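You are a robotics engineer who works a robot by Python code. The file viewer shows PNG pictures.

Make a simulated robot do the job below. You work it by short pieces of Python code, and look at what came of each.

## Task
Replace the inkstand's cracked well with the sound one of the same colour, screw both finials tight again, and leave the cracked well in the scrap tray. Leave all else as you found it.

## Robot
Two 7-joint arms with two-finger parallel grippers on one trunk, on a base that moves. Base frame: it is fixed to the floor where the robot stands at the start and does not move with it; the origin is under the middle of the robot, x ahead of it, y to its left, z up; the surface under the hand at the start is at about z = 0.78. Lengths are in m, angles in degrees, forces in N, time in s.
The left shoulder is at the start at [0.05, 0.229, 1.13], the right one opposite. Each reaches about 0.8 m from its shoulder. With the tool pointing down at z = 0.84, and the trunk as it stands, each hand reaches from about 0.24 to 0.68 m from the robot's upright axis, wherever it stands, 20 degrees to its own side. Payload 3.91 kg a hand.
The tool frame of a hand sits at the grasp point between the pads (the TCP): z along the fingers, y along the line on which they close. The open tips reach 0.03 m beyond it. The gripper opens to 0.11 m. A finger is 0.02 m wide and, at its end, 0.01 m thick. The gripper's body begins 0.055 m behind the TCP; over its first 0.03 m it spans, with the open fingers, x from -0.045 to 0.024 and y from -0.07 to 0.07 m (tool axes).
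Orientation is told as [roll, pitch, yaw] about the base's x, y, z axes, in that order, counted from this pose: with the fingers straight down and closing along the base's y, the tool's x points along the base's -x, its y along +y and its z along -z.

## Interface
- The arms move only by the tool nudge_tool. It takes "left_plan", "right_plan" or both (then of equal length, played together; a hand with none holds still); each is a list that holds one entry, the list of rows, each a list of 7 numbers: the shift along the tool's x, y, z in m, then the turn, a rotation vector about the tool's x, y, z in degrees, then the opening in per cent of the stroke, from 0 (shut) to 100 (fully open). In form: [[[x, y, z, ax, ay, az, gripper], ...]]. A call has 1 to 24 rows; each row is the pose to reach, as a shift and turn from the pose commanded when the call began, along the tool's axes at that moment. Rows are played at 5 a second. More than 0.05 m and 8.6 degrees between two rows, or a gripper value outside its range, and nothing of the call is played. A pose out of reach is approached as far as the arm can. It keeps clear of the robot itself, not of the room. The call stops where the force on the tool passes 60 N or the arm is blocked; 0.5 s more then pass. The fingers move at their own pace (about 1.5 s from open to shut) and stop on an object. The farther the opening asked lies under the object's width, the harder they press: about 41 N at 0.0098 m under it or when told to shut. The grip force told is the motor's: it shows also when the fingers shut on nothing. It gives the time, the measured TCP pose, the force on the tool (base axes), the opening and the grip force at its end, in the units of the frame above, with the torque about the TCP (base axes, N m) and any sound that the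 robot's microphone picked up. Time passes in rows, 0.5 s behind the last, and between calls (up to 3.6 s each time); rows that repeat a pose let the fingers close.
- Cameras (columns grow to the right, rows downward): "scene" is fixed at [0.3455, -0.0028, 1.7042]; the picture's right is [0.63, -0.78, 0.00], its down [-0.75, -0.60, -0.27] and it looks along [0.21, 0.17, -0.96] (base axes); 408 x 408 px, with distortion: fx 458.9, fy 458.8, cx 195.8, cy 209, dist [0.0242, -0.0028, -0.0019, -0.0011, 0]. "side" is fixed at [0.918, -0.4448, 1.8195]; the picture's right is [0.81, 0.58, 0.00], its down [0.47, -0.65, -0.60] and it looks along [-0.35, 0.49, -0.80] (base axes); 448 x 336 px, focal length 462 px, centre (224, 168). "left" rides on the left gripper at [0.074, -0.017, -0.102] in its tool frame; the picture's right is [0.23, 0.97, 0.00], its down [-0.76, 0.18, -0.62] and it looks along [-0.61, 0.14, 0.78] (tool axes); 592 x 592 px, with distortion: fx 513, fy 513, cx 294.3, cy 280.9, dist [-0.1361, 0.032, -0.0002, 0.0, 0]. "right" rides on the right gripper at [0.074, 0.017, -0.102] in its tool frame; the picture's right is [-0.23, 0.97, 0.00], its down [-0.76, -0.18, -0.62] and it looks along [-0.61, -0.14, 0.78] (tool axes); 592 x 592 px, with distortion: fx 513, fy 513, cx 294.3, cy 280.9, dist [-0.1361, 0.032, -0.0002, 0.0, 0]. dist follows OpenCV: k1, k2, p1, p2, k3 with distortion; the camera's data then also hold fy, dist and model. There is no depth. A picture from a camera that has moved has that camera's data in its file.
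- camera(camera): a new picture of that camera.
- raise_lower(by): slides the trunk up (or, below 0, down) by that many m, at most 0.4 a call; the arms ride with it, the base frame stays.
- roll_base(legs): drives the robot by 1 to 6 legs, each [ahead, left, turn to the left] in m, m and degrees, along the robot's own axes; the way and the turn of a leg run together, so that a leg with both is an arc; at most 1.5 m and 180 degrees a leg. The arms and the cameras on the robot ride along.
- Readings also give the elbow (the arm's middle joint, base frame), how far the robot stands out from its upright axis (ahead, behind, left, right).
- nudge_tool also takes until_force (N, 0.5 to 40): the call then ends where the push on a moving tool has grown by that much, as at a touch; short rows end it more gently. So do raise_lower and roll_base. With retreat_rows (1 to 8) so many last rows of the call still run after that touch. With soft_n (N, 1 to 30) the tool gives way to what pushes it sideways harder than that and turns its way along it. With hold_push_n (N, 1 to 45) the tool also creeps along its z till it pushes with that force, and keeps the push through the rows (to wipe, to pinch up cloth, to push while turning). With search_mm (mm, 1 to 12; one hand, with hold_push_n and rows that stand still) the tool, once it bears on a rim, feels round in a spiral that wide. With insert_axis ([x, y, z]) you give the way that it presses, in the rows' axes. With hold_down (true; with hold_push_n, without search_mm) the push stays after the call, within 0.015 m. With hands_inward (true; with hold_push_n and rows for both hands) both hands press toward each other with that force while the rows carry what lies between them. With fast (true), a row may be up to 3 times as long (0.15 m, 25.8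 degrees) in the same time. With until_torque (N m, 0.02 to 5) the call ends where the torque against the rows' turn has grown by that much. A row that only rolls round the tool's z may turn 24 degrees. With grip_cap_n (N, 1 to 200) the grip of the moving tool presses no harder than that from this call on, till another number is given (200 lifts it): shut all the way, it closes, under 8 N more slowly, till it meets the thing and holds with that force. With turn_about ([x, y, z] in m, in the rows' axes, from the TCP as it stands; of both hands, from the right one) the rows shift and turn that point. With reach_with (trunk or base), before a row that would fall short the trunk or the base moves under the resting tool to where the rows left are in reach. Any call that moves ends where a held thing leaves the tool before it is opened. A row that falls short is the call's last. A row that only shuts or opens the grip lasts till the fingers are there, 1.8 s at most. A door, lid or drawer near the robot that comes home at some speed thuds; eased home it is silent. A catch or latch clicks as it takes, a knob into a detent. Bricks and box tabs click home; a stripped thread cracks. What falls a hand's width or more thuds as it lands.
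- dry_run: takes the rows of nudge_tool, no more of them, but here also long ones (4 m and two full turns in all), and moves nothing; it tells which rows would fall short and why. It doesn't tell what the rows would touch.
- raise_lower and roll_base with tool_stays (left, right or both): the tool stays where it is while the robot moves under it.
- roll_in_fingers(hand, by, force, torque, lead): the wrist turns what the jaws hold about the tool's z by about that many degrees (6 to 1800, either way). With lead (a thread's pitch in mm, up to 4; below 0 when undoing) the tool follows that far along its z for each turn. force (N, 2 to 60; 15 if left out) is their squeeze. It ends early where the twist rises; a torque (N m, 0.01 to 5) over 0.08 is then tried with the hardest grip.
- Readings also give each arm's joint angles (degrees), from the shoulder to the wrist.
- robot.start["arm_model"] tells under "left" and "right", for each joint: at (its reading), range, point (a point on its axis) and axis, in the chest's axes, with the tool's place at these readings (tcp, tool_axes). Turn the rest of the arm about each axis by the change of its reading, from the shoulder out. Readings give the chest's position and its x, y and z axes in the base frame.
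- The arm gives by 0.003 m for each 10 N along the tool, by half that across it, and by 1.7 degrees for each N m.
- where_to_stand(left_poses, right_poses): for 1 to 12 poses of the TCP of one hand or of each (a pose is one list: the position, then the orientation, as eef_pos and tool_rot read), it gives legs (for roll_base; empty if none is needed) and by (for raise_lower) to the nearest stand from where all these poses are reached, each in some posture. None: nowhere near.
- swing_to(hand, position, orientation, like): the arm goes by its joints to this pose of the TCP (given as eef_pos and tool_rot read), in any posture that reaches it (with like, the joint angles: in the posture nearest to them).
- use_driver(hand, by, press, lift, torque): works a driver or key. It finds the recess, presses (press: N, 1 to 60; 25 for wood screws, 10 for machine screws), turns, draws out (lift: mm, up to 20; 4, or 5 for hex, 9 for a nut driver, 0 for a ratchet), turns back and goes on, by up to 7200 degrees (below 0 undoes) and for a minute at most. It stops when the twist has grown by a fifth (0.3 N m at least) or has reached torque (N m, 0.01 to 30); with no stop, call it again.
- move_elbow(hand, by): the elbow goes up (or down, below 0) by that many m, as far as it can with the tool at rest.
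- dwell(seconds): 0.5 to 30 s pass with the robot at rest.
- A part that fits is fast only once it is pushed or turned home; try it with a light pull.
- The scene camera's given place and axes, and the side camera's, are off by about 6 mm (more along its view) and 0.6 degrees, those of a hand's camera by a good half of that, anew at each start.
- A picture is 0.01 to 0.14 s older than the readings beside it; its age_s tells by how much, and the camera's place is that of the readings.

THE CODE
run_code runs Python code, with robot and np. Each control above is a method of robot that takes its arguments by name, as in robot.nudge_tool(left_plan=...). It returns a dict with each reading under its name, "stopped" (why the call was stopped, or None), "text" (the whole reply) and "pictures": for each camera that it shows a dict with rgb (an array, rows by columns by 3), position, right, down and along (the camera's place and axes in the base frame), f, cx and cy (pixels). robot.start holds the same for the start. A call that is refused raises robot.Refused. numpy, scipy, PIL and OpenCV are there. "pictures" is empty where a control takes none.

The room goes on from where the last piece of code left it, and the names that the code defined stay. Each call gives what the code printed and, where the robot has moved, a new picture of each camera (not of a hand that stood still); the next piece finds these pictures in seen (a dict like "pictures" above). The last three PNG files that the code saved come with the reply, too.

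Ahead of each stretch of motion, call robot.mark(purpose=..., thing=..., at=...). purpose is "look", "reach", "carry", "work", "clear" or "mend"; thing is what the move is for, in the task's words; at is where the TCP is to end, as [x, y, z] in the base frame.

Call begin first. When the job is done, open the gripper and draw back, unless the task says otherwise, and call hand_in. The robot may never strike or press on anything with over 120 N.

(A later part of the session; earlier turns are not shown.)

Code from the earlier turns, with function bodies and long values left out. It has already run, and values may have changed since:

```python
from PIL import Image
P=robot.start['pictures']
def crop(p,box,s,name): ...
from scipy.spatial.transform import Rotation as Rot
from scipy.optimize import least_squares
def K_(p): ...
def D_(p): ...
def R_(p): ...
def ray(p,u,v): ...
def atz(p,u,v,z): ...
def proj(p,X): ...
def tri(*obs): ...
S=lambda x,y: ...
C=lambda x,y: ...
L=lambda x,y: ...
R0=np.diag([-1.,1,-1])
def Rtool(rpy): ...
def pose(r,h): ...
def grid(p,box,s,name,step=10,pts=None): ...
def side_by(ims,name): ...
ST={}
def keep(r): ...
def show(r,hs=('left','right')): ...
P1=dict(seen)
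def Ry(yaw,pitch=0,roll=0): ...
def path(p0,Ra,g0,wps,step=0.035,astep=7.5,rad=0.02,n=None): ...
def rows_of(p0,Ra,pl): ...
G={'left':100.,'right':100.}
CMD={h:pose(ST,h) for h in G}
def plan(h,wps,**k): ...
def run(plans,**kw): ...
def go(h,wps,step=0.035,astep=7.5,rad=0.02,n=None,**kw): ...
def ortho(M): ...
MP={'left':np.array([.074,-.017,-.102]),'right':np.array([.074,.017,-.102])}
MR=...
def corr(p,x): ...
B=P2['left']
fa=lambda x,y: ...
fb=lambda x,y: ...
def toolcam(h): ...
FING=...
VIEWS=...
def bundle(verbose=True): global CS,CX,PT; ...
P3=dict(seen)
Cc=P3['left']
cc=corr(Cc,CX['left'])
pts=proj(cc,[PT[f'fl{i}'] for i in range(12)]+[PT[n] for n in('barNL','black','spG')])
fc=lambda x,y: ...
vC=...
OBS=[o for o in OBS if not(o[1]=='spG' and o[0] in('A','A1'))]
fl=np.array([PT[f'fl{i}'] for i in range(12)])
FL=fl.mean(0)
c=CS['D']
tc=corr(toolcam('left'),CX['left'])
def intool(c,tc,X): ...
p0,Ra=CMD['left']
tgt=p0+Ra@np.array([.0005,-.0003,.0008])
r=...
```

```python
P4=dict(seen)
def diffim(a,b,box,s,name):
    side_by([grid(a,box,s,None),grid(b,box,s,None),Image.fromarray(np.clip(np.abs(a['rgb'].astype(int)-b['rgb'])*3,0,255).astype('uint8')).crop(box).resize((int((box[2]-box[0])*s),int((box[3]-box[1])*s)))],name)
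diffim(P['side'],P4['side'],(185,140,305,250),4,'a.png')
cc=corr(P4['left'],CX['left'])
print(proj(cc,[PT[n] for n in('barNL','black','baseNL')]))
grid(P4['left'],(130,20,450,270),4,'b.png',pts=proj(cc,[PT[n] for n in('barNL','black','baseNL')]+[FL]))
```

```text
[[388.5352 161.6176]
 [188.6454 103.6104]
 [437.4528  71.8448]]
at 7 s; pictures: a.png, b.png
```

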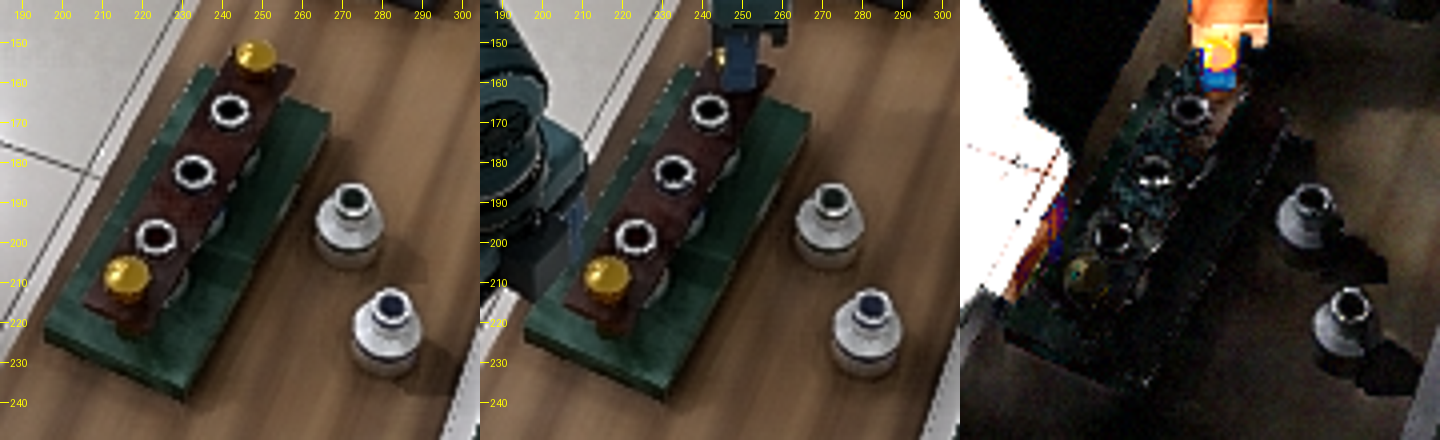

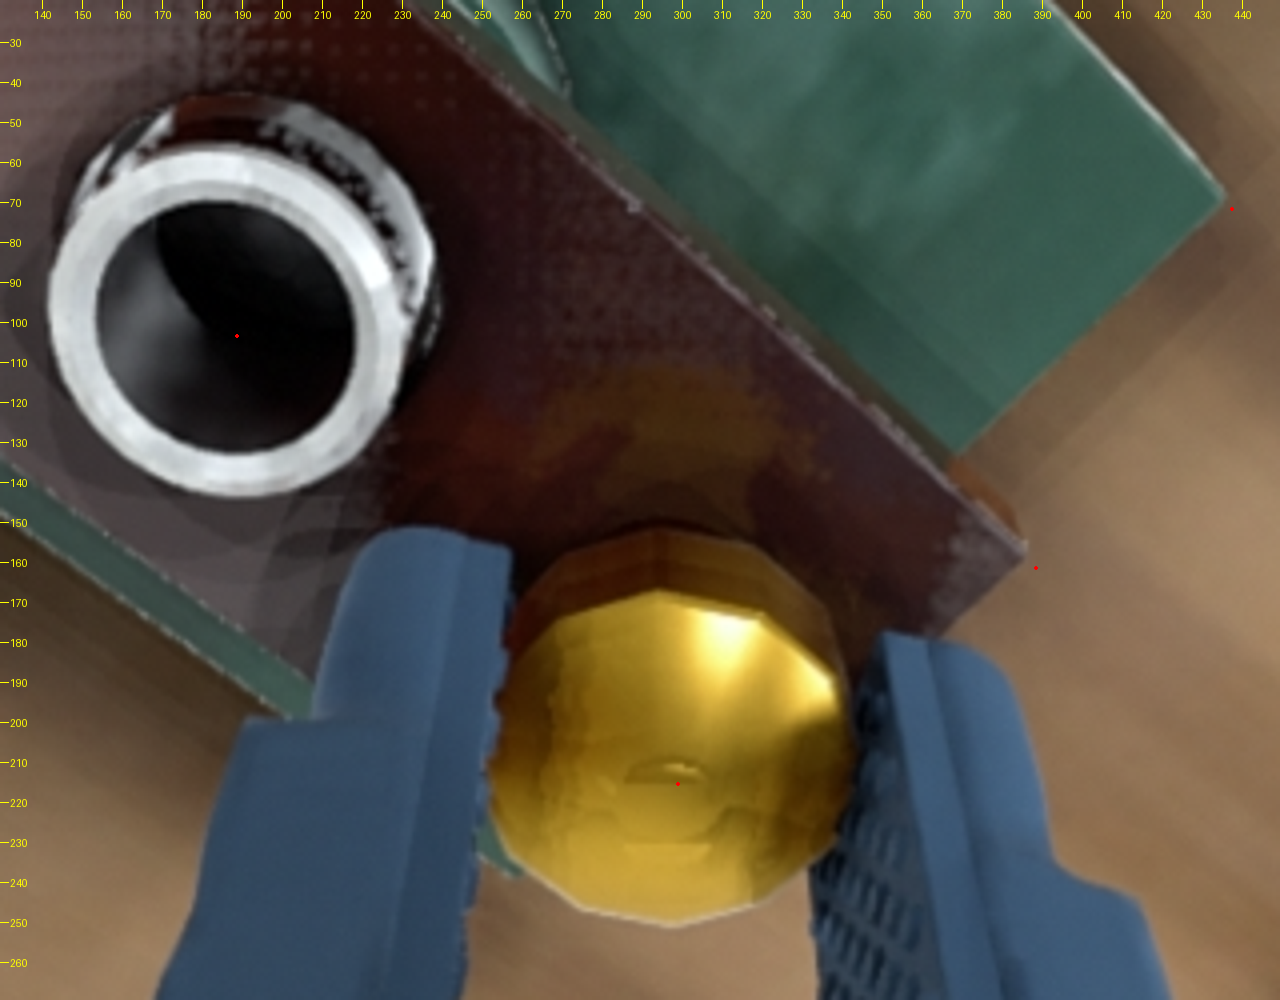

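```python
robot.mark(purpose='work',thing='left finial',at=[0.5286,0.2096,0.892])
r=keep(robot.roll_in_fingers(hand='left',by=-1440,force=15,lead=-1.5))
print(r['text'])
```

```text
clock: 77.3
left_eef_pos: [0.5264, 0.2101, 0.888]
left_tool_rot: [0.0, -0.2, 89.2]
left_force: [-1.2, 0.8, -0.5]
left_mean force: [0.14, -0.08, 0.03]
left_torque: [-0.01, 0.04, 0.02]
left_grip_width: 0.0396
left_finger_force: 0.0
left_joint angles: [48.5, 33.2, -47.6, 111.3, 61.5, -115.1, 147.8]
left_elbow: [0.3712, 0.4361, 0.9613]
right_eef_pos: [0.5694, -0.0916, 0.9978]
right_tool_rot: [-0.1, 0.0, 0.0]
right_force: [-0.1, 0.9, 0.4]
right_mean force: [0.07, 0.13, -0.05]
right_torque: [-0.01, -0.03, 0.02]
right_grip_width: 0.1102
right_finger_force: 0.2
right_joint angles: [74.4, 31.0, -58.1, 99.8, -100.3, 115.1, -117.2]
right_elbow: [0.4273, -0.3254, 1.0619]
trunk travel left (down, up): [-0.347, 0.156]
robot x, y, heading: [0.1133, 0.0507, 0.2]
stands out: [0.505, 0.295, 0.458, 0.445]
chest position: [0.1106, 0.0499, 1.1272]
chest axes: [[1.0, 0.0, 0.0], [0.0, 1.0, 0.0], [0.0, 0.0, 1.0]]
fingers rolled: -950.0
strokes: 6
at 77 s; pictures: scene, left, side
```

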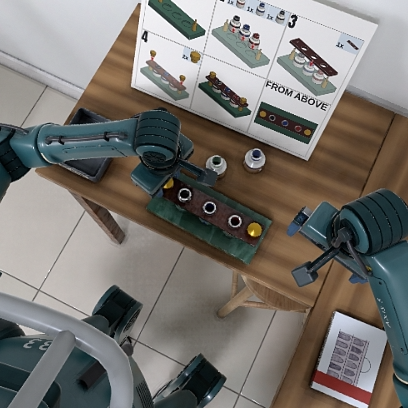

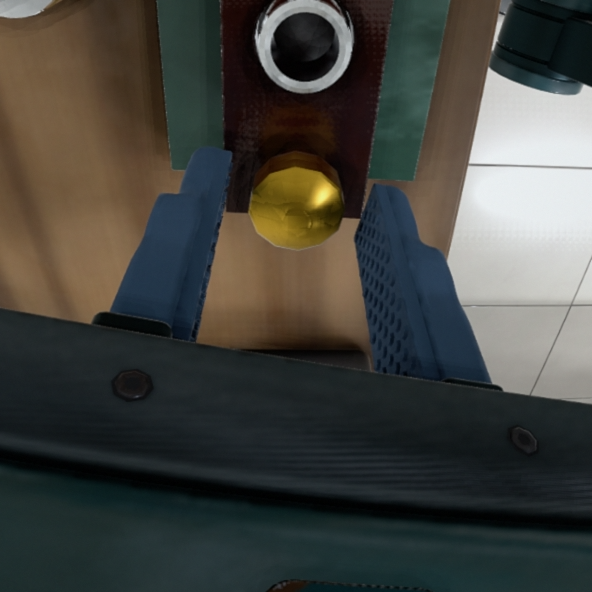

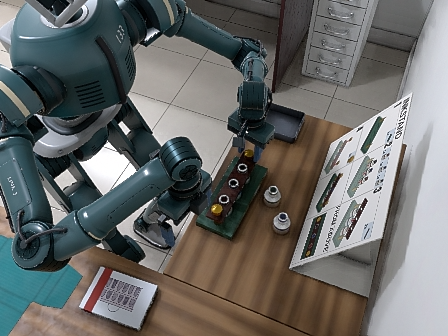

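```python
P5=dict(seen);print(r['stopped'])
E=P5['left'];cc=corr(E,CX['left'])
pts=proj(cc,[PT[n] for n in('barNL','barFL','black','baseNL','baseFL')]+[FL,FL+[0,0,.004]]);print(pts)
grid(E,(160,0,430,270),4.5,'b.png',pts=pts)
diffim(P['side'],P5['side'],(185,140,305,250),4,'a.png')
def tcp_from_cam(p,h):
    R=ortho(R_(p))@MR[h].T;return p['position']-R@MP[h],Rot.from_matrix(R@R0).as_euler('xyz',degrees=True)
for q in (B,Cc,P4['left'],E):print(tcp_from_cam(q,'left'))
```

```text
None
[[364.8731 219.1653]
 [231.393  213.5055]
 [310.4638  47.9197]
 [414.6124 180.6236]
 [176.1008 171.111 ]
 [301.6855 207.6031]
 [301.814  215.0912]]
(array([0.5262, 0.2131, 0.9403]), array([-0.2395, -0.0171,  9.8192]))
(array([0.5293, 0.211 , 0.8866]), array([ 0.019 ,  0.0673, 23.6663]))
(array([0.5293, 0.2098, 0.8842]), array([-0.1513,  0.1503, 38.0374]))
(array([0.53  , 0.2107, 0.8881]), array([-0.0862, -0.1484, 89.0666]))
at 77 s; pictures: b.png, a.png
```

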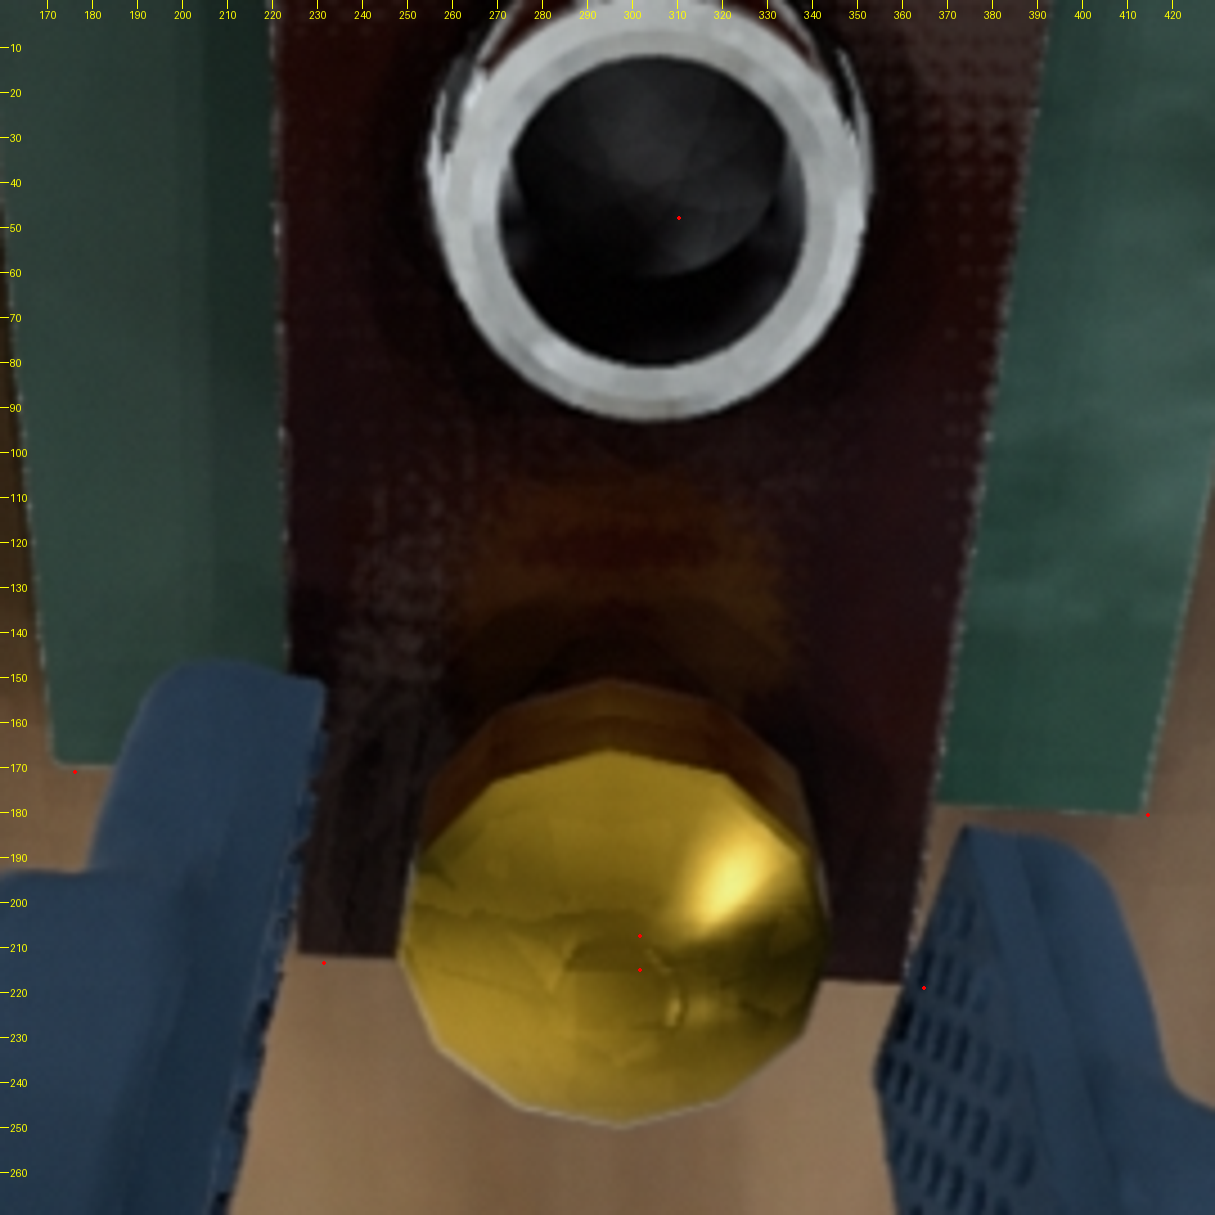

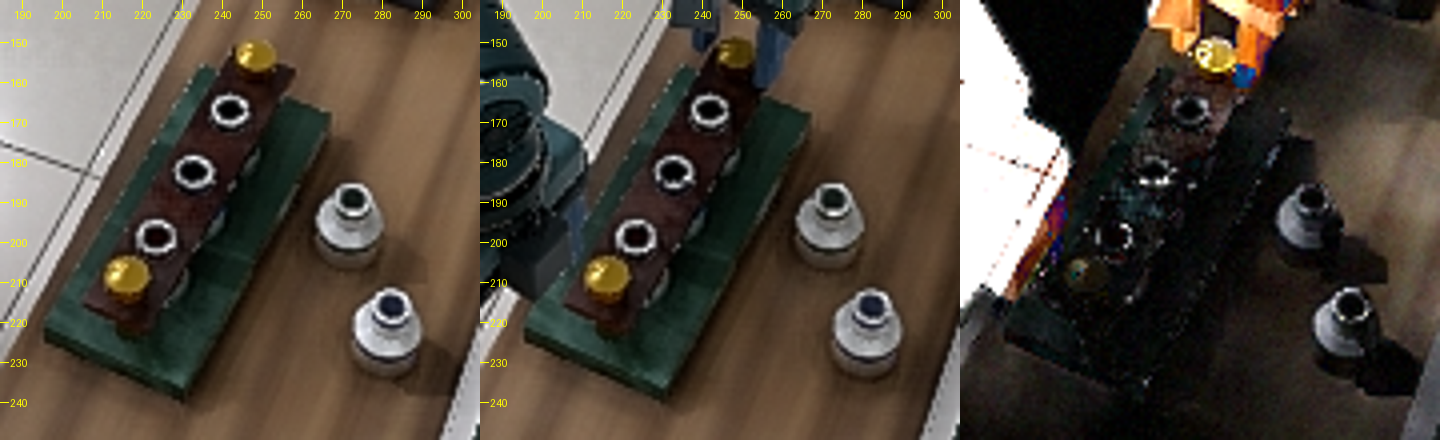

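```python
robot.mark(purpose='work',thing='left finial',at=[0.5286,0.2096,0.892])
r=keep(robot.roll_in_fingers(hand='left',by=-1440,force=15,lead=-1.1))
print(r['text'])
```

```text
clock: 93.7
left_eef_pos: [0.5276, 0.2086, 0.8927]
left_tool_rot: [-0.1, -0.3, 89.4]
left_force: [0.6, -0.8, -0.7]
left_torque: [0.0, 0.03, 0.04]
left_grip_width: 0.0256
left_finger_force: 12.2
left_joint angles: [52.6, 35.4, -52.1, 111.5, 65.3, -112.3, 150.4]
left_elbow: [0.3757, 0.4476, 0.9802]
right_eef_pos: [0.5694, -0.0916, 0.9977]
right_tool_rot: [-0.1, 0.0, 0.0]
right_force: [0.1, 0.2, 0.8]
right_torque: [-0.05, 0.01, -0.01]
right_grip_width: 0.1102
right_finger_force: 0.1
right_joint angles: [74.4, 31.0, -58.1, 99.8, -100.3, 115.1, -117.2]
right_elbow: [0.4273, -0.3254, 1.0619]
trunk travel left (down, up): [-0.347, 0.156]
robot x, y, heading: [0.1133, 0.0507, 0.2]
stands out: [0.506, 0.295, 0.467, 0.445]
chest position: [0.1106, 0.0499, 1.1271]
chest axes: [[1.0, 0.0, -0.0001], [0.0, 1.0, 0.0], [0.0001, 0.0, 1.0]]
fingers rolled: -180.0
strokes: 2
stopped: it has come off its thread and is still held
at 94 s; pictures: scene, left, side
```

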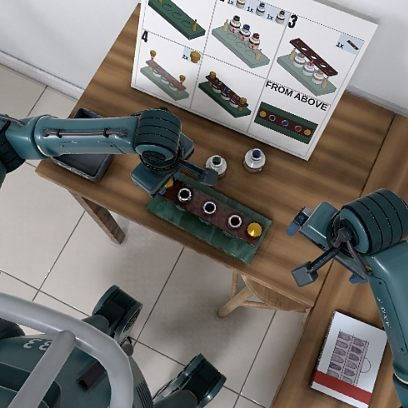

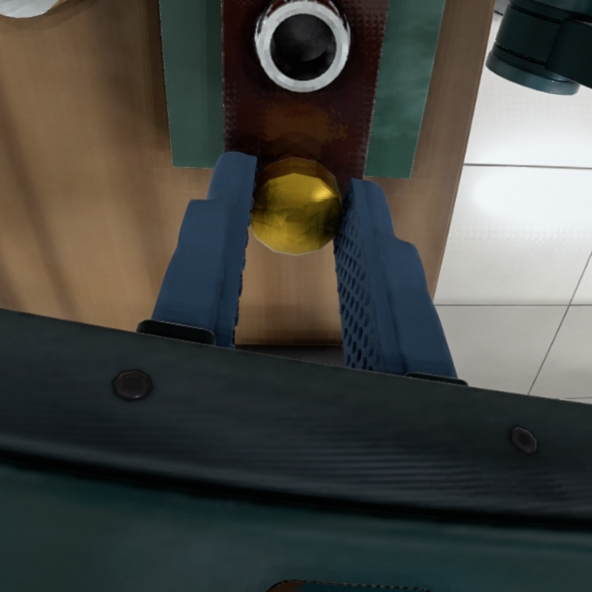

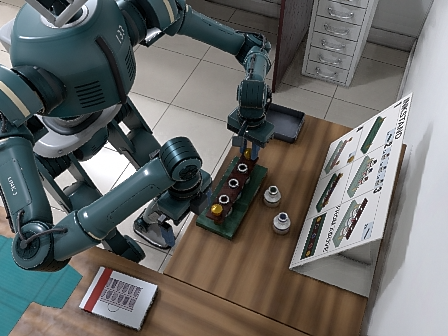

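```python
P6=dict(seen);print(tcp_from_cam(P6['left'],'left'))
CMD['left']=(np.array([0.5285,0.2097,0.8925]),Ry(89.2));G['left']=0
OFFL=CMD['left']
robot.mark(purpose='carry',thing='left finial',at=[0.52,0.295,0.824])
r=go('left',[([0.5285,0.2097,0.915],Ry(89.2),0),([0.52,0.295,0.905],Ry(89.2),0),([0.52,0.295,0.834],Ry(89.2),0)],step=0.024,rad=0.014,grip_cap_n=20)
```

```text
(array([0.5288, 0.21  , 0.8922]), array([-0.1671, -0.2179, 89.3798]))
t 96.0 stopped None
left [0.5196, 0.2954, 0.8358] [0.0, -0.4, 89.4] F [0.0, 0.8, -0.9] T [0.0, -0.01, 0.01] w 0.0251 19.9 q [51.4, 54.2, -62.1, 112.4, 68.2, -93.9, 141.3]
left cmd [0.52  0.295 0.834] meas-cmd mm [-0.4  0.4  1.8]
at 96 s; pictures: scene, left, side
```

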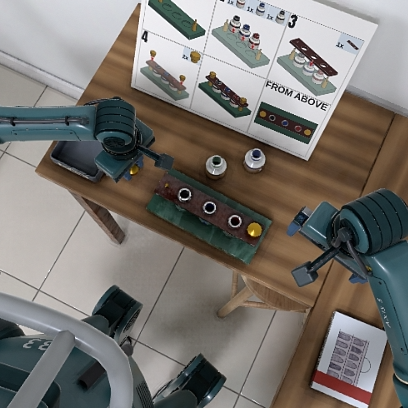

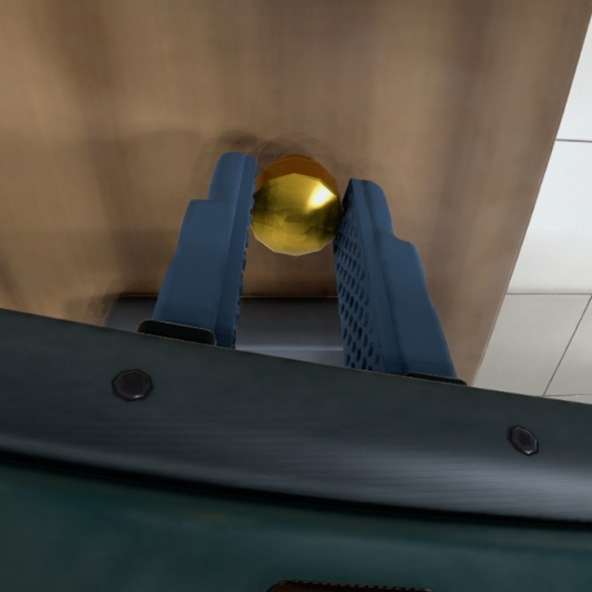

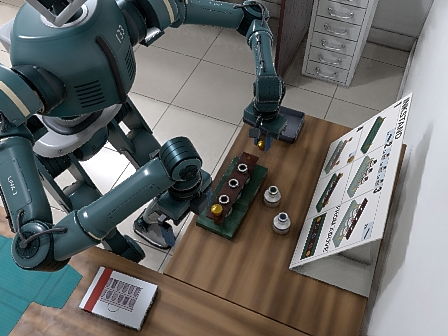

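```python
P7=dict(seen)
robot.mark(purpose='carry',thing='left finial',at=[0.52,0.295,0.823])
pre=CMD['left']
r=run({'left':[[0,0,d,0,0,0,0] for d in (.003,.006,.008,.010,.012,.014,.016,.018)]},until_force=3)
print(r['text'])
grid(P7['left'],(220,120,400,270),7,'a.png')
```

```text
t 98.1 stopped stopped in row 8 (left hand): the force on the tool changed by as much as was asked; the commanded pose now lies on the row's line, as far along as the tool got
left [0.5182, 0.2935, 0.8229] [0.0, -0.3, 89.4] F [0.2, 0.8, 0.1] T [0.01, 0.05, 0.01] w 0.0251 19.7 q [50.1, 53.7, -62.7, 111.5, 66.7, -92.4, 141.1]
left cmd [0.5182 0.2935 0.8229] meas-cmd mm [0. 0. 0.]
clock: 98.1
left_eef_pos: [0.5182, 0.2935, 0.8229]
left_tool_rot: [0.0, -0.3, 89.4]
left_force: [0.2, 0.8, 0.1]
left_torque: [0.01, 0.05, 0.01]
left_grip_width: 0.0251
left_finger_force: 19.7
left_joint angles: [50.1, 53.7, -62.7, 111.5, 66.7, -92.4, 141.1]
left_elbow: [0.3185, 0.5177, 1.0079]
right_eef_pos: [0.5693, -0.0917, 0.9977]
right_tool_rot: [-0.1, 0.0, 0.0]
right_force: [-0.1, -0.3, 0.6]
right_torque: [0.02, 0.02, 0.0]
right_grip_width: 0.1102
right_finger_force: 0.1
right_joint angles: [74.2, 31.0, -58.2, 99.9, -100.3, 115.0, -117.3]
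right_elbow: [0.4257, -0.3243, 1.0661]
left joints allow a turn about the tool's z of: [320.0, -30.0]
trunk travel left (down, up): [-0.348, 0.155]
robot x, y, heading: [0.1133, 0.0507, 0.2]
stands out: [0.505, 0.295, 0.539, 0.445]
chest position: [0.1101, 0.0483, 1.1282]
chest axes: [[1.0, 0.0, 0.0001], [0.0, 1.0, 0.0], [-0.0001, 0.0, 1.0]]
stopped in row 8 (left hand): the force on the tool changed by as much as was asked; the commanded pose now lies on the row's line, as far along as the tool got
at 98 s; pictures: scene, left, side, a.png
```

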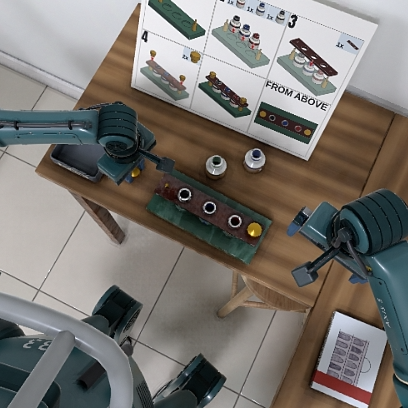

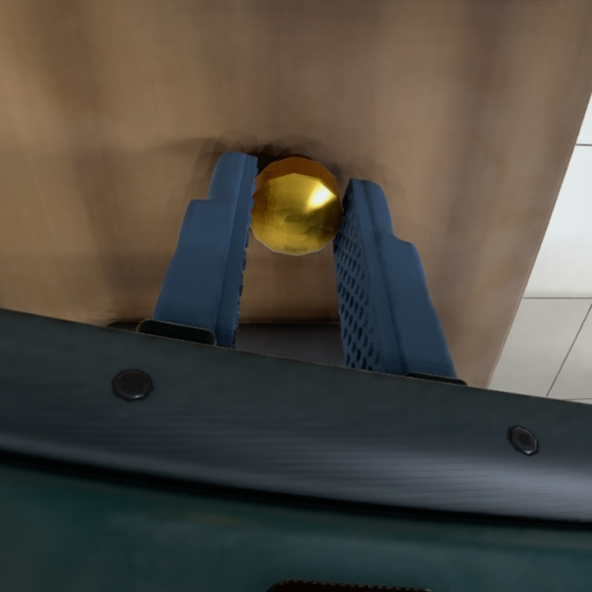

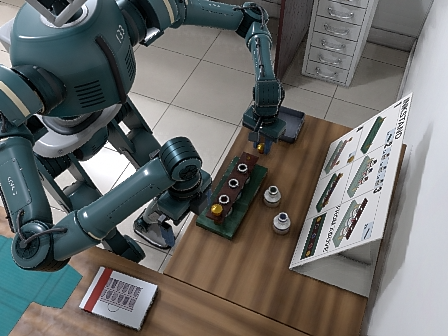

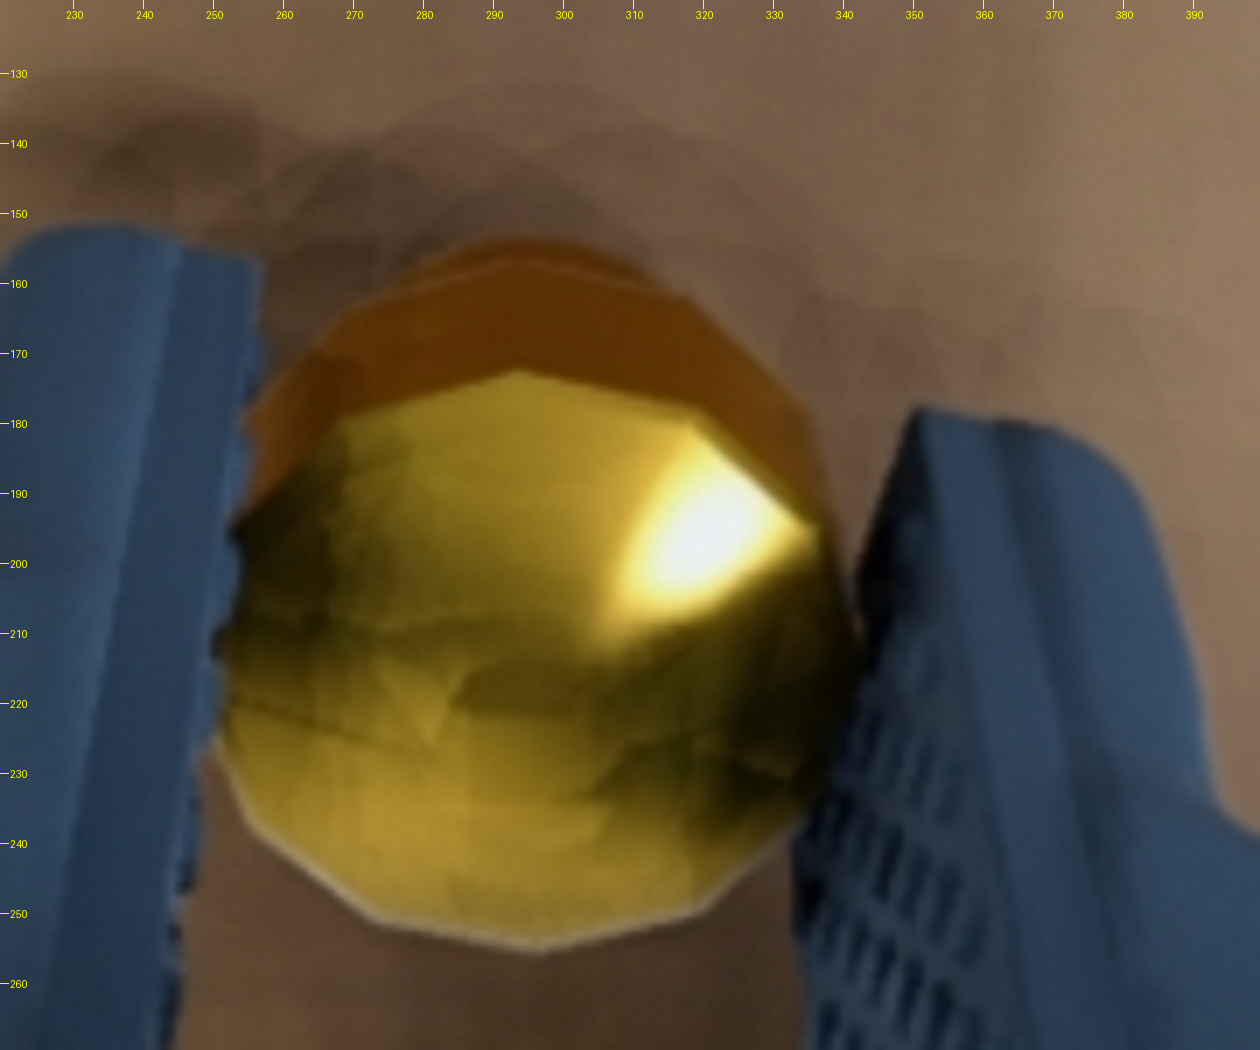

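```python
P8=dict(seen);print(tcp_from_cam(P8['left'],'left'))
CMD['left']=(np.array([0.52,0.295,0.8228]),Ry(89.2));PARKL=CMD['left']
robot.mark(purpose='clear',thing='left finial',at=[0.505,0.345,0.93])
p0,Ra=CMD['left']
rows=[[0,0,0,0,0,0,38]]+rows_of(p0,Ra,path(p0,Ra,38,[([0.52,0.295,0.865],Ry(89.2),38),([0.505,0.345,0.93],Ry(10),38)],step=0.025))
r=run({'left':rows})
side_by([grid(P7['left'],(240,130,360,270),5,None),grid(P8['left'],(240,130,360,270),5,None)],'a.png')
```

```text
(array([0.519 , 0.2956, 0.8228]), array([-0.0538, -0.1607, 89.2953]))
t 101.9 stopped None
left [0.5037, 0.343, 0.9312] [0.2, 0.0, 10.1] F [0.1, 0.4, 0.0] T [0.04, 0.01, 0.01] w 0.0415 0.1 q [61.9, 65.1, -58.3, 117.7, 82.3, -100.6, 58.9]
left cmd [0.505 0.345 0.93 ] meas-cmd mm [-1.3 -2.   1.2]
at 102 s; pictures: scene, left, side, a.png
```

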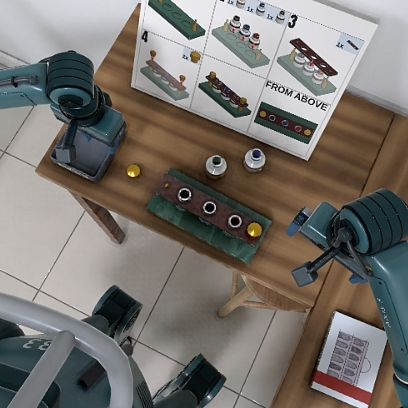

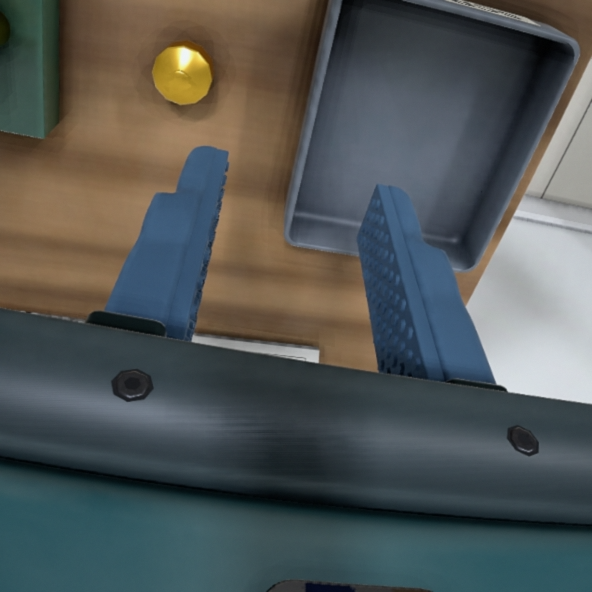

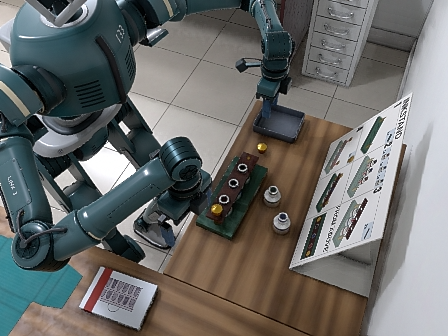

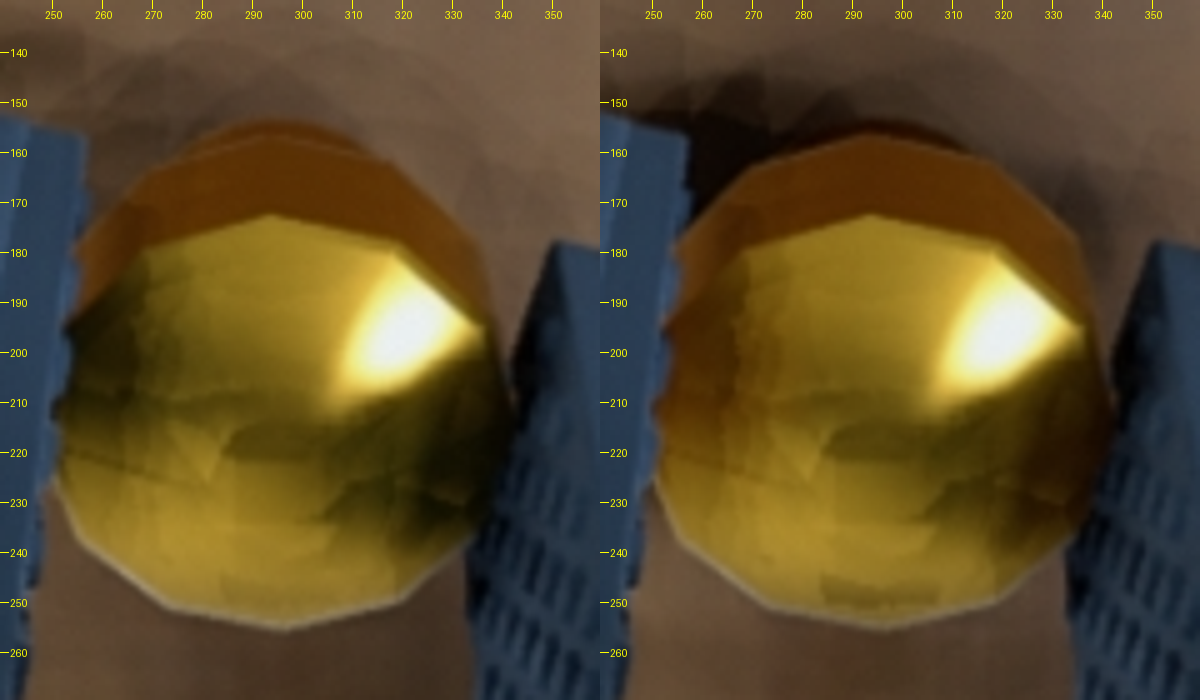

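```python
P9=dict(seen)
c=CS['R1'];f1=lambda x,y:(440+x/6-.5,y/6-.5)
vR1=[(424,105),(460,235),(535,280),(622,271),(708,218),(766,128),(780,30)]
V=np.array([atz(c,*f1(*v),.8648) for v in vR1]);print(V)
def circfit(V):
    s=least_squares(lambda x:np.linalg.norm(V[:,:2]-x[:2],axis=1)-x[2],[*V[:,:2].mean(0),.01]).x;return s
s=circfit(V);print(s,np.degrees(np.arctan2(V[:,1]-s[1],V[:,0]-s[0]))%30)
print(tcp_from_cam(P1['right'],'right'),CMD['right'][0],ST['right_eef_pos'])
```

```text
[[0.5573 0.0091 0.8648]
 [0.5671 0.0117 0.8648]
 [0.5714 0.0175 0.8648]
 [0.5719 0.0241 0.8648]
 [0.5691 0.0306 0.8648]
 [0.5633 0.0348 0.8648]
 [0.5565 0.0355 0.8648]]
[0.5588 0.0223 0.0133] [23.3675  8.1481  9.1109  8.0935  9.0705 10.3531  9.9863]
(array([ 0.5688, -0.0901,  0.9959]), array([ 0.072 ,  0.0846, -0.0144])) [ 0.5692 -0.0916  0.9976] [0.5694, -0.0916, 0.9977]
at 102 s; pictures: none, as the robot has not moved
```

```python
CMD['right']=(np.array([0.5692,-0.0914,0.9973]),Ry(0,0,-0.05))
tgt=[0.559,0.0225,0.93]
robot.mark(purpose='reach',thing='right finial',at=tgt)
r=go('right',[(tgt,Ry(-30),42)],step=0.03)
```

```text
t 103.5 stopped None
right [0.5601, 0.0247, 0.9284] [-0.1, 0.2, -30.1] F [0.2, 0.0, 0.2] T [-0.03, 0.0, 0.02] w 0.0466 0.1 q [79.6, 17.8, -78.8, 92.9, -99.5, 98.3, -76.4]
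right cmd [0.559  0.0225 0.93  ] meas-cmd mm [ 1.1  2.2 -1.6]
at 104 s; pictures: scene, right, side
```

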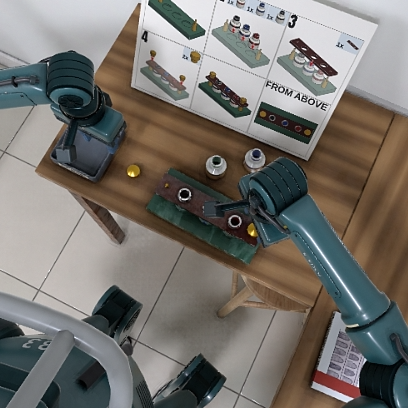

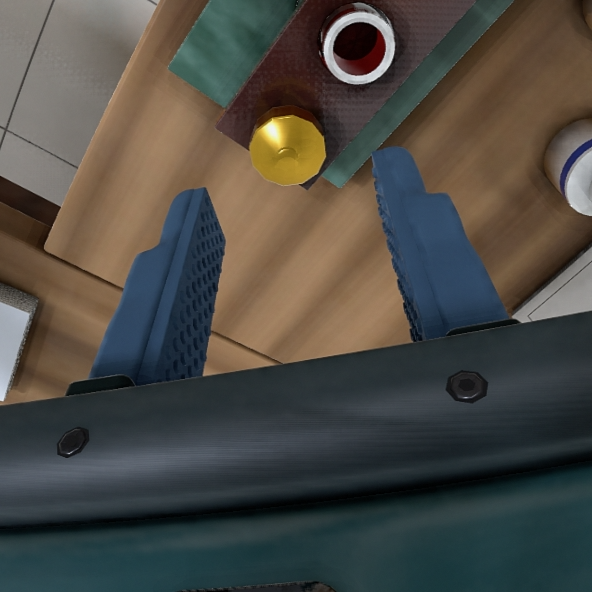

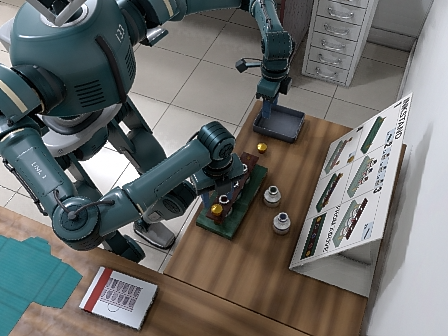

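```python
P10=dict(seen);F=P10['right'];print(tcp_from_cam(F,'right'))
def camat(h,p,Rt):
    c=dict(P[h]);c['position']=p+Rt@MP[h];c['right'],c['down'],c['along']=(Rt@MR[h]).T;return c
def best(h,pic,w=0.7):
    """picture with the camera's place blended from the commanded pose and the reading"""
    c=camat(h,*CMD[h]);q=dict(pic);q['position']=w*c['position']+(1-w)*pic['position']
    Rm=ortho(0.5*R_(c)+0.5*R_(pic));q['right'],q['down'],q['along']=Rm.T;return q
Fb=best('right',F)
grid(F,(160,50,360,200),6,'a.png')
grid(F,(300,0,420,100),8,'b.png')
side_by([grid(F,(170,170,250,260),7,None),grid(F,(350,130,430,220),7,None)],'c.png')
```

```text
(array([0.5609, 0.024 , 0.9284]), array([  0.0784,   0.0838, -30.1248]))
at 104 s; pictures: a.png, b.png, c.png
```

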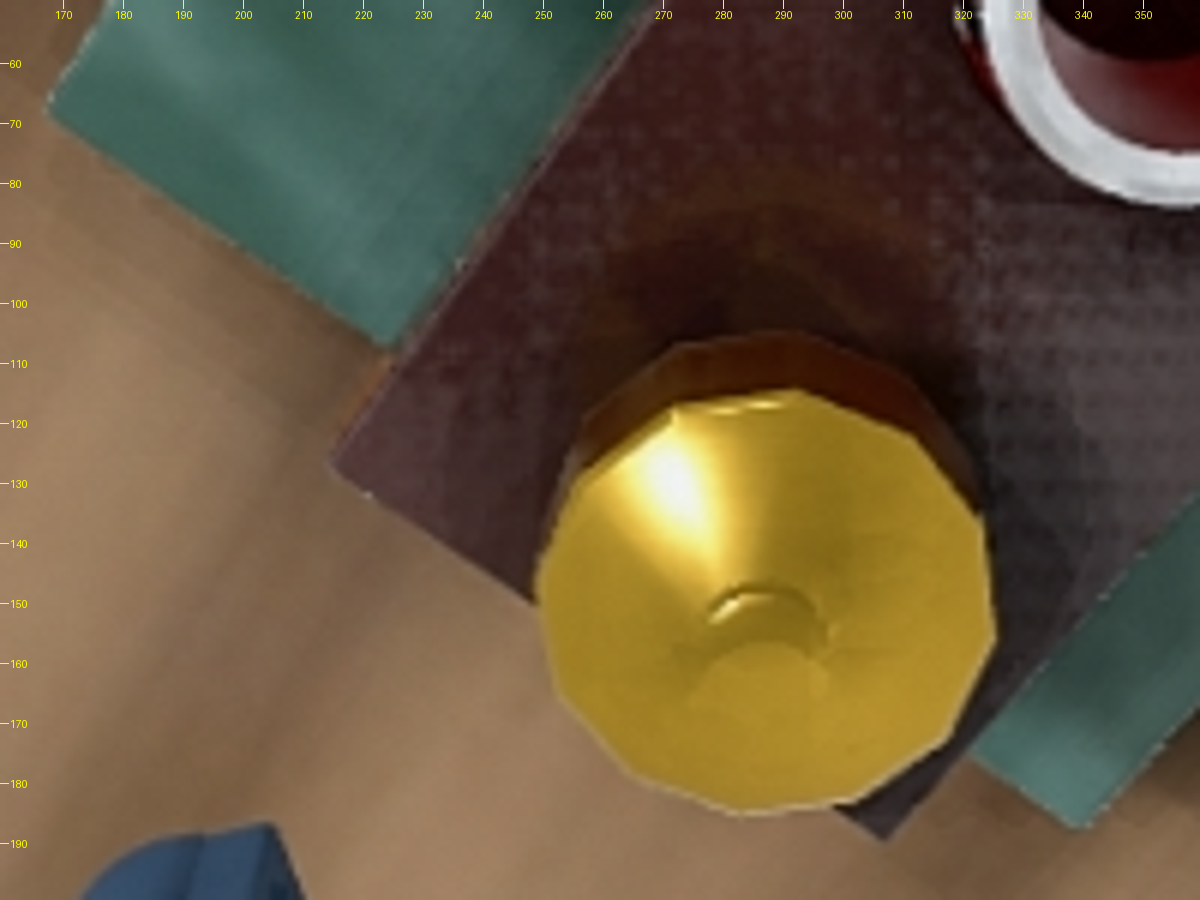

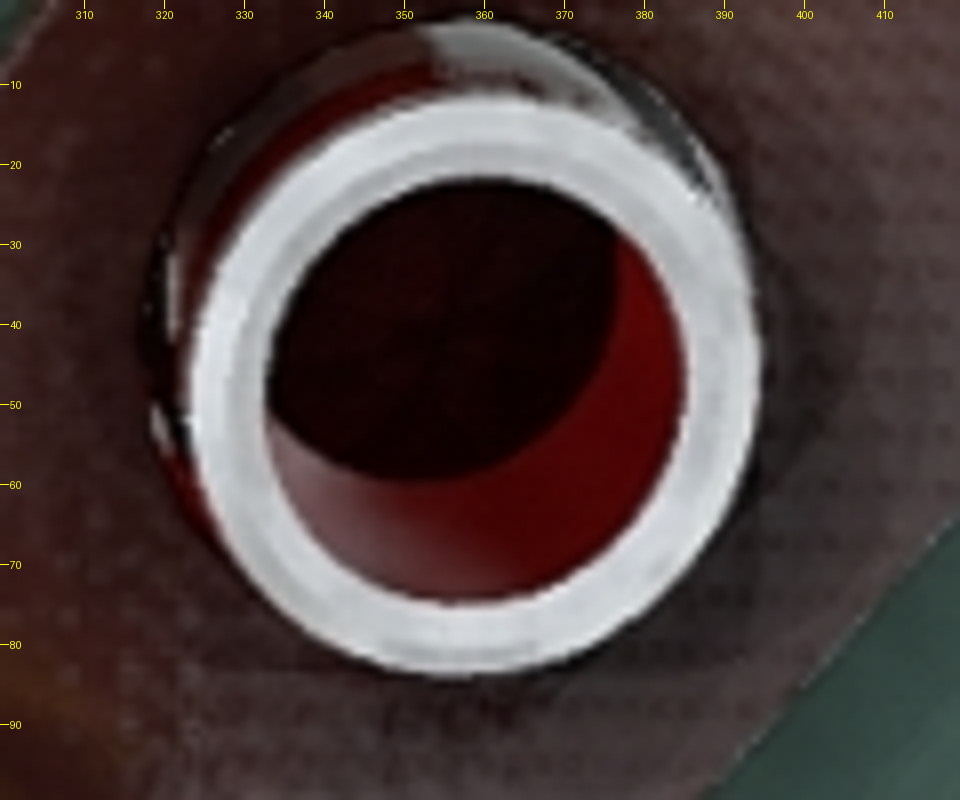

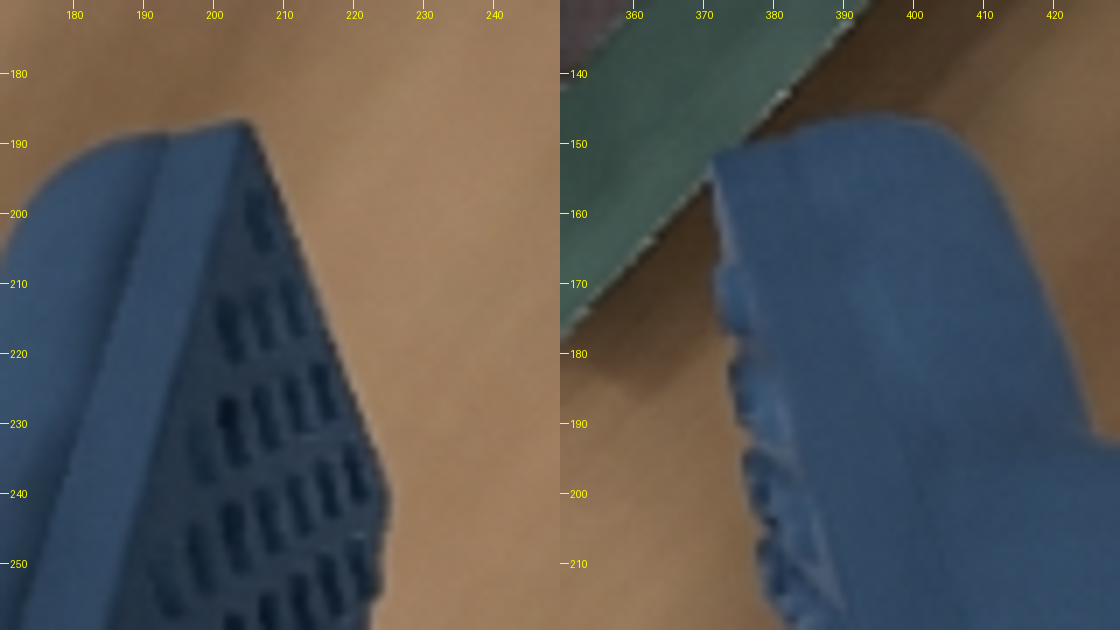

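```python
ff=lambda x,y:(160+x/6-.5,50+y/6-.5)
vF=[(675,406),(800,389),(913,433),(982,520),(997,635),(950,741),(856,803),(738,816),(630,777),(555,690),(535,580),(578,475)]
Fb=best('right',F,0.3)
c=corr(Fb,CX['right'])
V2=np.array([atz(c,*ff(*v),.8648) for v in vF]);s=circfit(V2);print(s,np.degrees(np.arctan2(V2[:,1]-s[1],V2[:,0]-s[0])))
a1=np.degrees(np.arctan2(V[:,1]-0.0223,V[:,0]-0.5588));a2=np.degrees(np.arctan2(V2[:,1]-s[1],V2[:,0]-s[0]))
VIEWS['F']=('right',Fb)
for i in range(1,7):
    j=np.argmin(np.abs((a2-a1[i]+180)%360-180));OBS+=[('R1',f'fr{j}',*f1(*vR1[i]),.8),('F',f'fr{j}',*ff(*vF[j]),.7)]
OBS+=[('F','finR',*ff(*np.mean(vF,0)),.5),('F','red',358.9,48,.7),('F','baseNR',*ff(46,108),1),('F','baseFR',*ff(1085,832),1),('F','barFR',*ff(885,841),.7),('R1','barFR',*f1(335,380),1)]
FING['right']+=[(.0464,1,-1,204.7,186.3),(.0464,-1,-1,225.3,240),(.0464,1,1,370.5,152)]
bundle()
c=CS['F'];tcR=corr(toolcam('right'),CX['right']);tcL=corr(toolcam('left'),CX['left'])
V2=np.array([atz(c,*ff(*v),PT['finR'][2]) for v in vF]);s=circfit(V2);print(s)
FR=np.r_[s[:2],PT['finR'][2]];ft=intool(c,tcR,FR);print('in tool',ft,'->',CMD['right'][0]+CMD['right'][1]@ft)
print('barNR',atz(c,*ff(327,467),PT['barFR'][2]))
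```

```text
[0.5595 0.0216 0.0135] [ 159.3011  129.065    99.8675   71.751    40.6834    9.3716  -20.1616
  -51.0117  -80.9525 -111.5888 -141.6551 -171.2237]
cost 24.082033378655186 308 tip [ 0.0302  0.0008  0.0097  0.0231  0.0253 -0.0637] [0.0015 0.0001 0.0001 0.0008 0.0004 0.0016]
left [-1.027   1.1644  1.5185] [-0.1565  0.125  -0.1726]
right [-0.8933  1.1465  1.5042] [0.0182 0.5044 0.0408]
scene [ 3.3917  5.9857 -1.0004] [-0.6374  0.1287 -0.0293]
side [-0.1235  0.8288 -3.1427] [-0.1542 -0.0356  0.0995]
barFL [0.5475 0.2297 0.8433] [1.1818 0.6876 2.8395]
barFR [0.5843 0.0095 0.8428] [0.858  0.6359 2.1764]
barNL [0.5034 0.2226 0.8427] [0.6619 0.6842 2.3903]
baseFL [0.5728 0.2403 0.8023] [1.2424 0.8025 2.8971]
baseFR [0.6119 0.0083 0.802 ] [1.0776 0.7408 2.5215]
baseNL [0.476  0.2248 0.7994] [0.6826 1.7048 5.3222]
baseNR [ 0.5145 -0.0083  0.8011] [0.7272 0.7243 2.1922]
black [0.5347 0.1706 0.8512] [0.8062 0.4975 2.2328]
blue [0.5437 0.1168 0.8514] [0.8345 0.6919 2.168 ]
finL [0.5282 0.21   0.8646] [0.7541 0.5397 2.1634]
finR [0.5591 0.0223 0.8648] [0.7059 0.5795 2.0296]
red [0.5522 0.0615 0.8529] [0.8309 0.6052 2.7496]
sheetL [0.6694 0.4351 0.7832] [2.7363 2.3563 5.1711]
spB [0.6949 0.1141 0.8368] [1.3946 1.3263 3.3008]
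spG [0.6331 0.1681 0.835 ] [1.262  0.633  2.1003]
[0.5594 0.0221 0.0134]
in tool [-0.0001 -0.002   0.0639] -> [0.5581 0.0207 0.8661]
barNR [0.54   0.0017 0.8428]
at 104 s; pictures: none, as the robot has not moved
```

```python
# shift my bookkeeping to the fitted frame
off=FR-(CMD['right'][0]+CMD['right'][1]@ft);CMD['right']=(CMD['right'][0]+off,CMD['right'][1]);print(CMD['right'][0])
tgt=[FR[0],FR[1],FR[2]+.021]
robot.mark(purpose='reach',thing='right finial',at=list(map(float,tgt)))
r=go('right',[([FR[0],FR[1],.905],Ry(-35),38),(tgt,Ry(-36),36)],step=0.016)
P11=dict(seen)
```

```text
[0.5603 0.0239 0.9287]
t 104.8 stopped None
right [0.5593, 0.0211, 0.8874] [0.0, 0.1, -35.9] F [-0.3, 0.2, -1.4] T [0.01, 0.0, 0.01] w 0.0401 0.0 q [75.6, 18.4, -81.3, 92.8, -103.3, 94.6, -71.4]
right cmd [0.5594 0.0221 0.8858] meas-cmd mm [-0.059  -0.9761  1.5929]
at 105 s; pictures: scene, right, side
```

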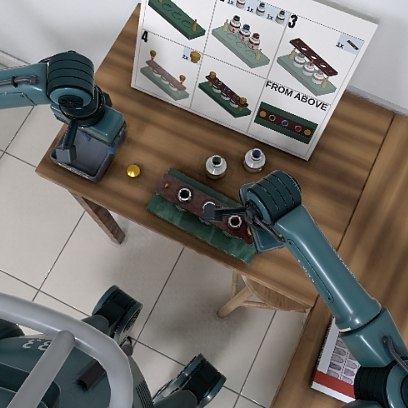

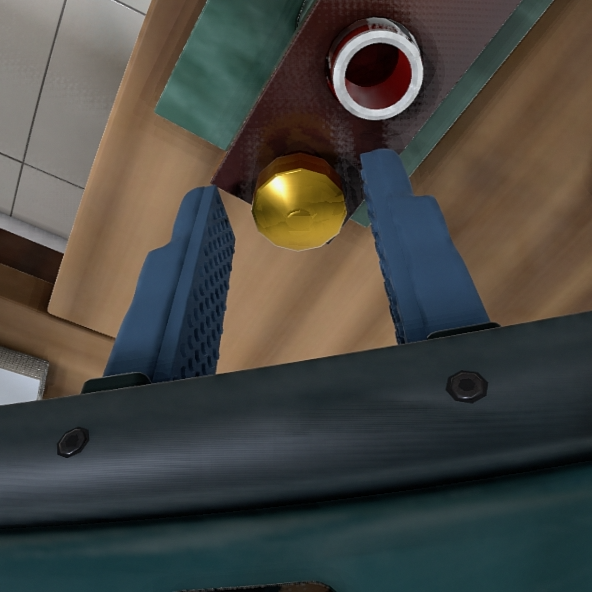

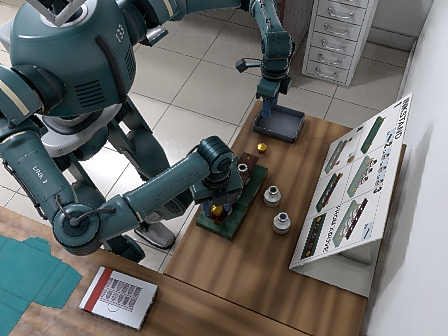

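```python
H=P11['right'];print(tcp_from_cam(H,'right'))
a=np.radians(15+30*np.arange(12))
ring=lambda c,rr=.0135:np.c_[c[0]+rr*np.cos(a),c[1]+rr*np.sin(a),np.full(12,c[2])]
grid(H,(210,120,390,270),7,'a.png',pts=proj(tcR,ring([0,0,.021])))
grid(H,(140,0,440,190),4,'b.png')
```

```text
(array([0.5609, 0.024 , 0.9284]), array([  0.0784,   0.0838, -30.1248]))
at 105 s; pictures: a.png, b.png
```

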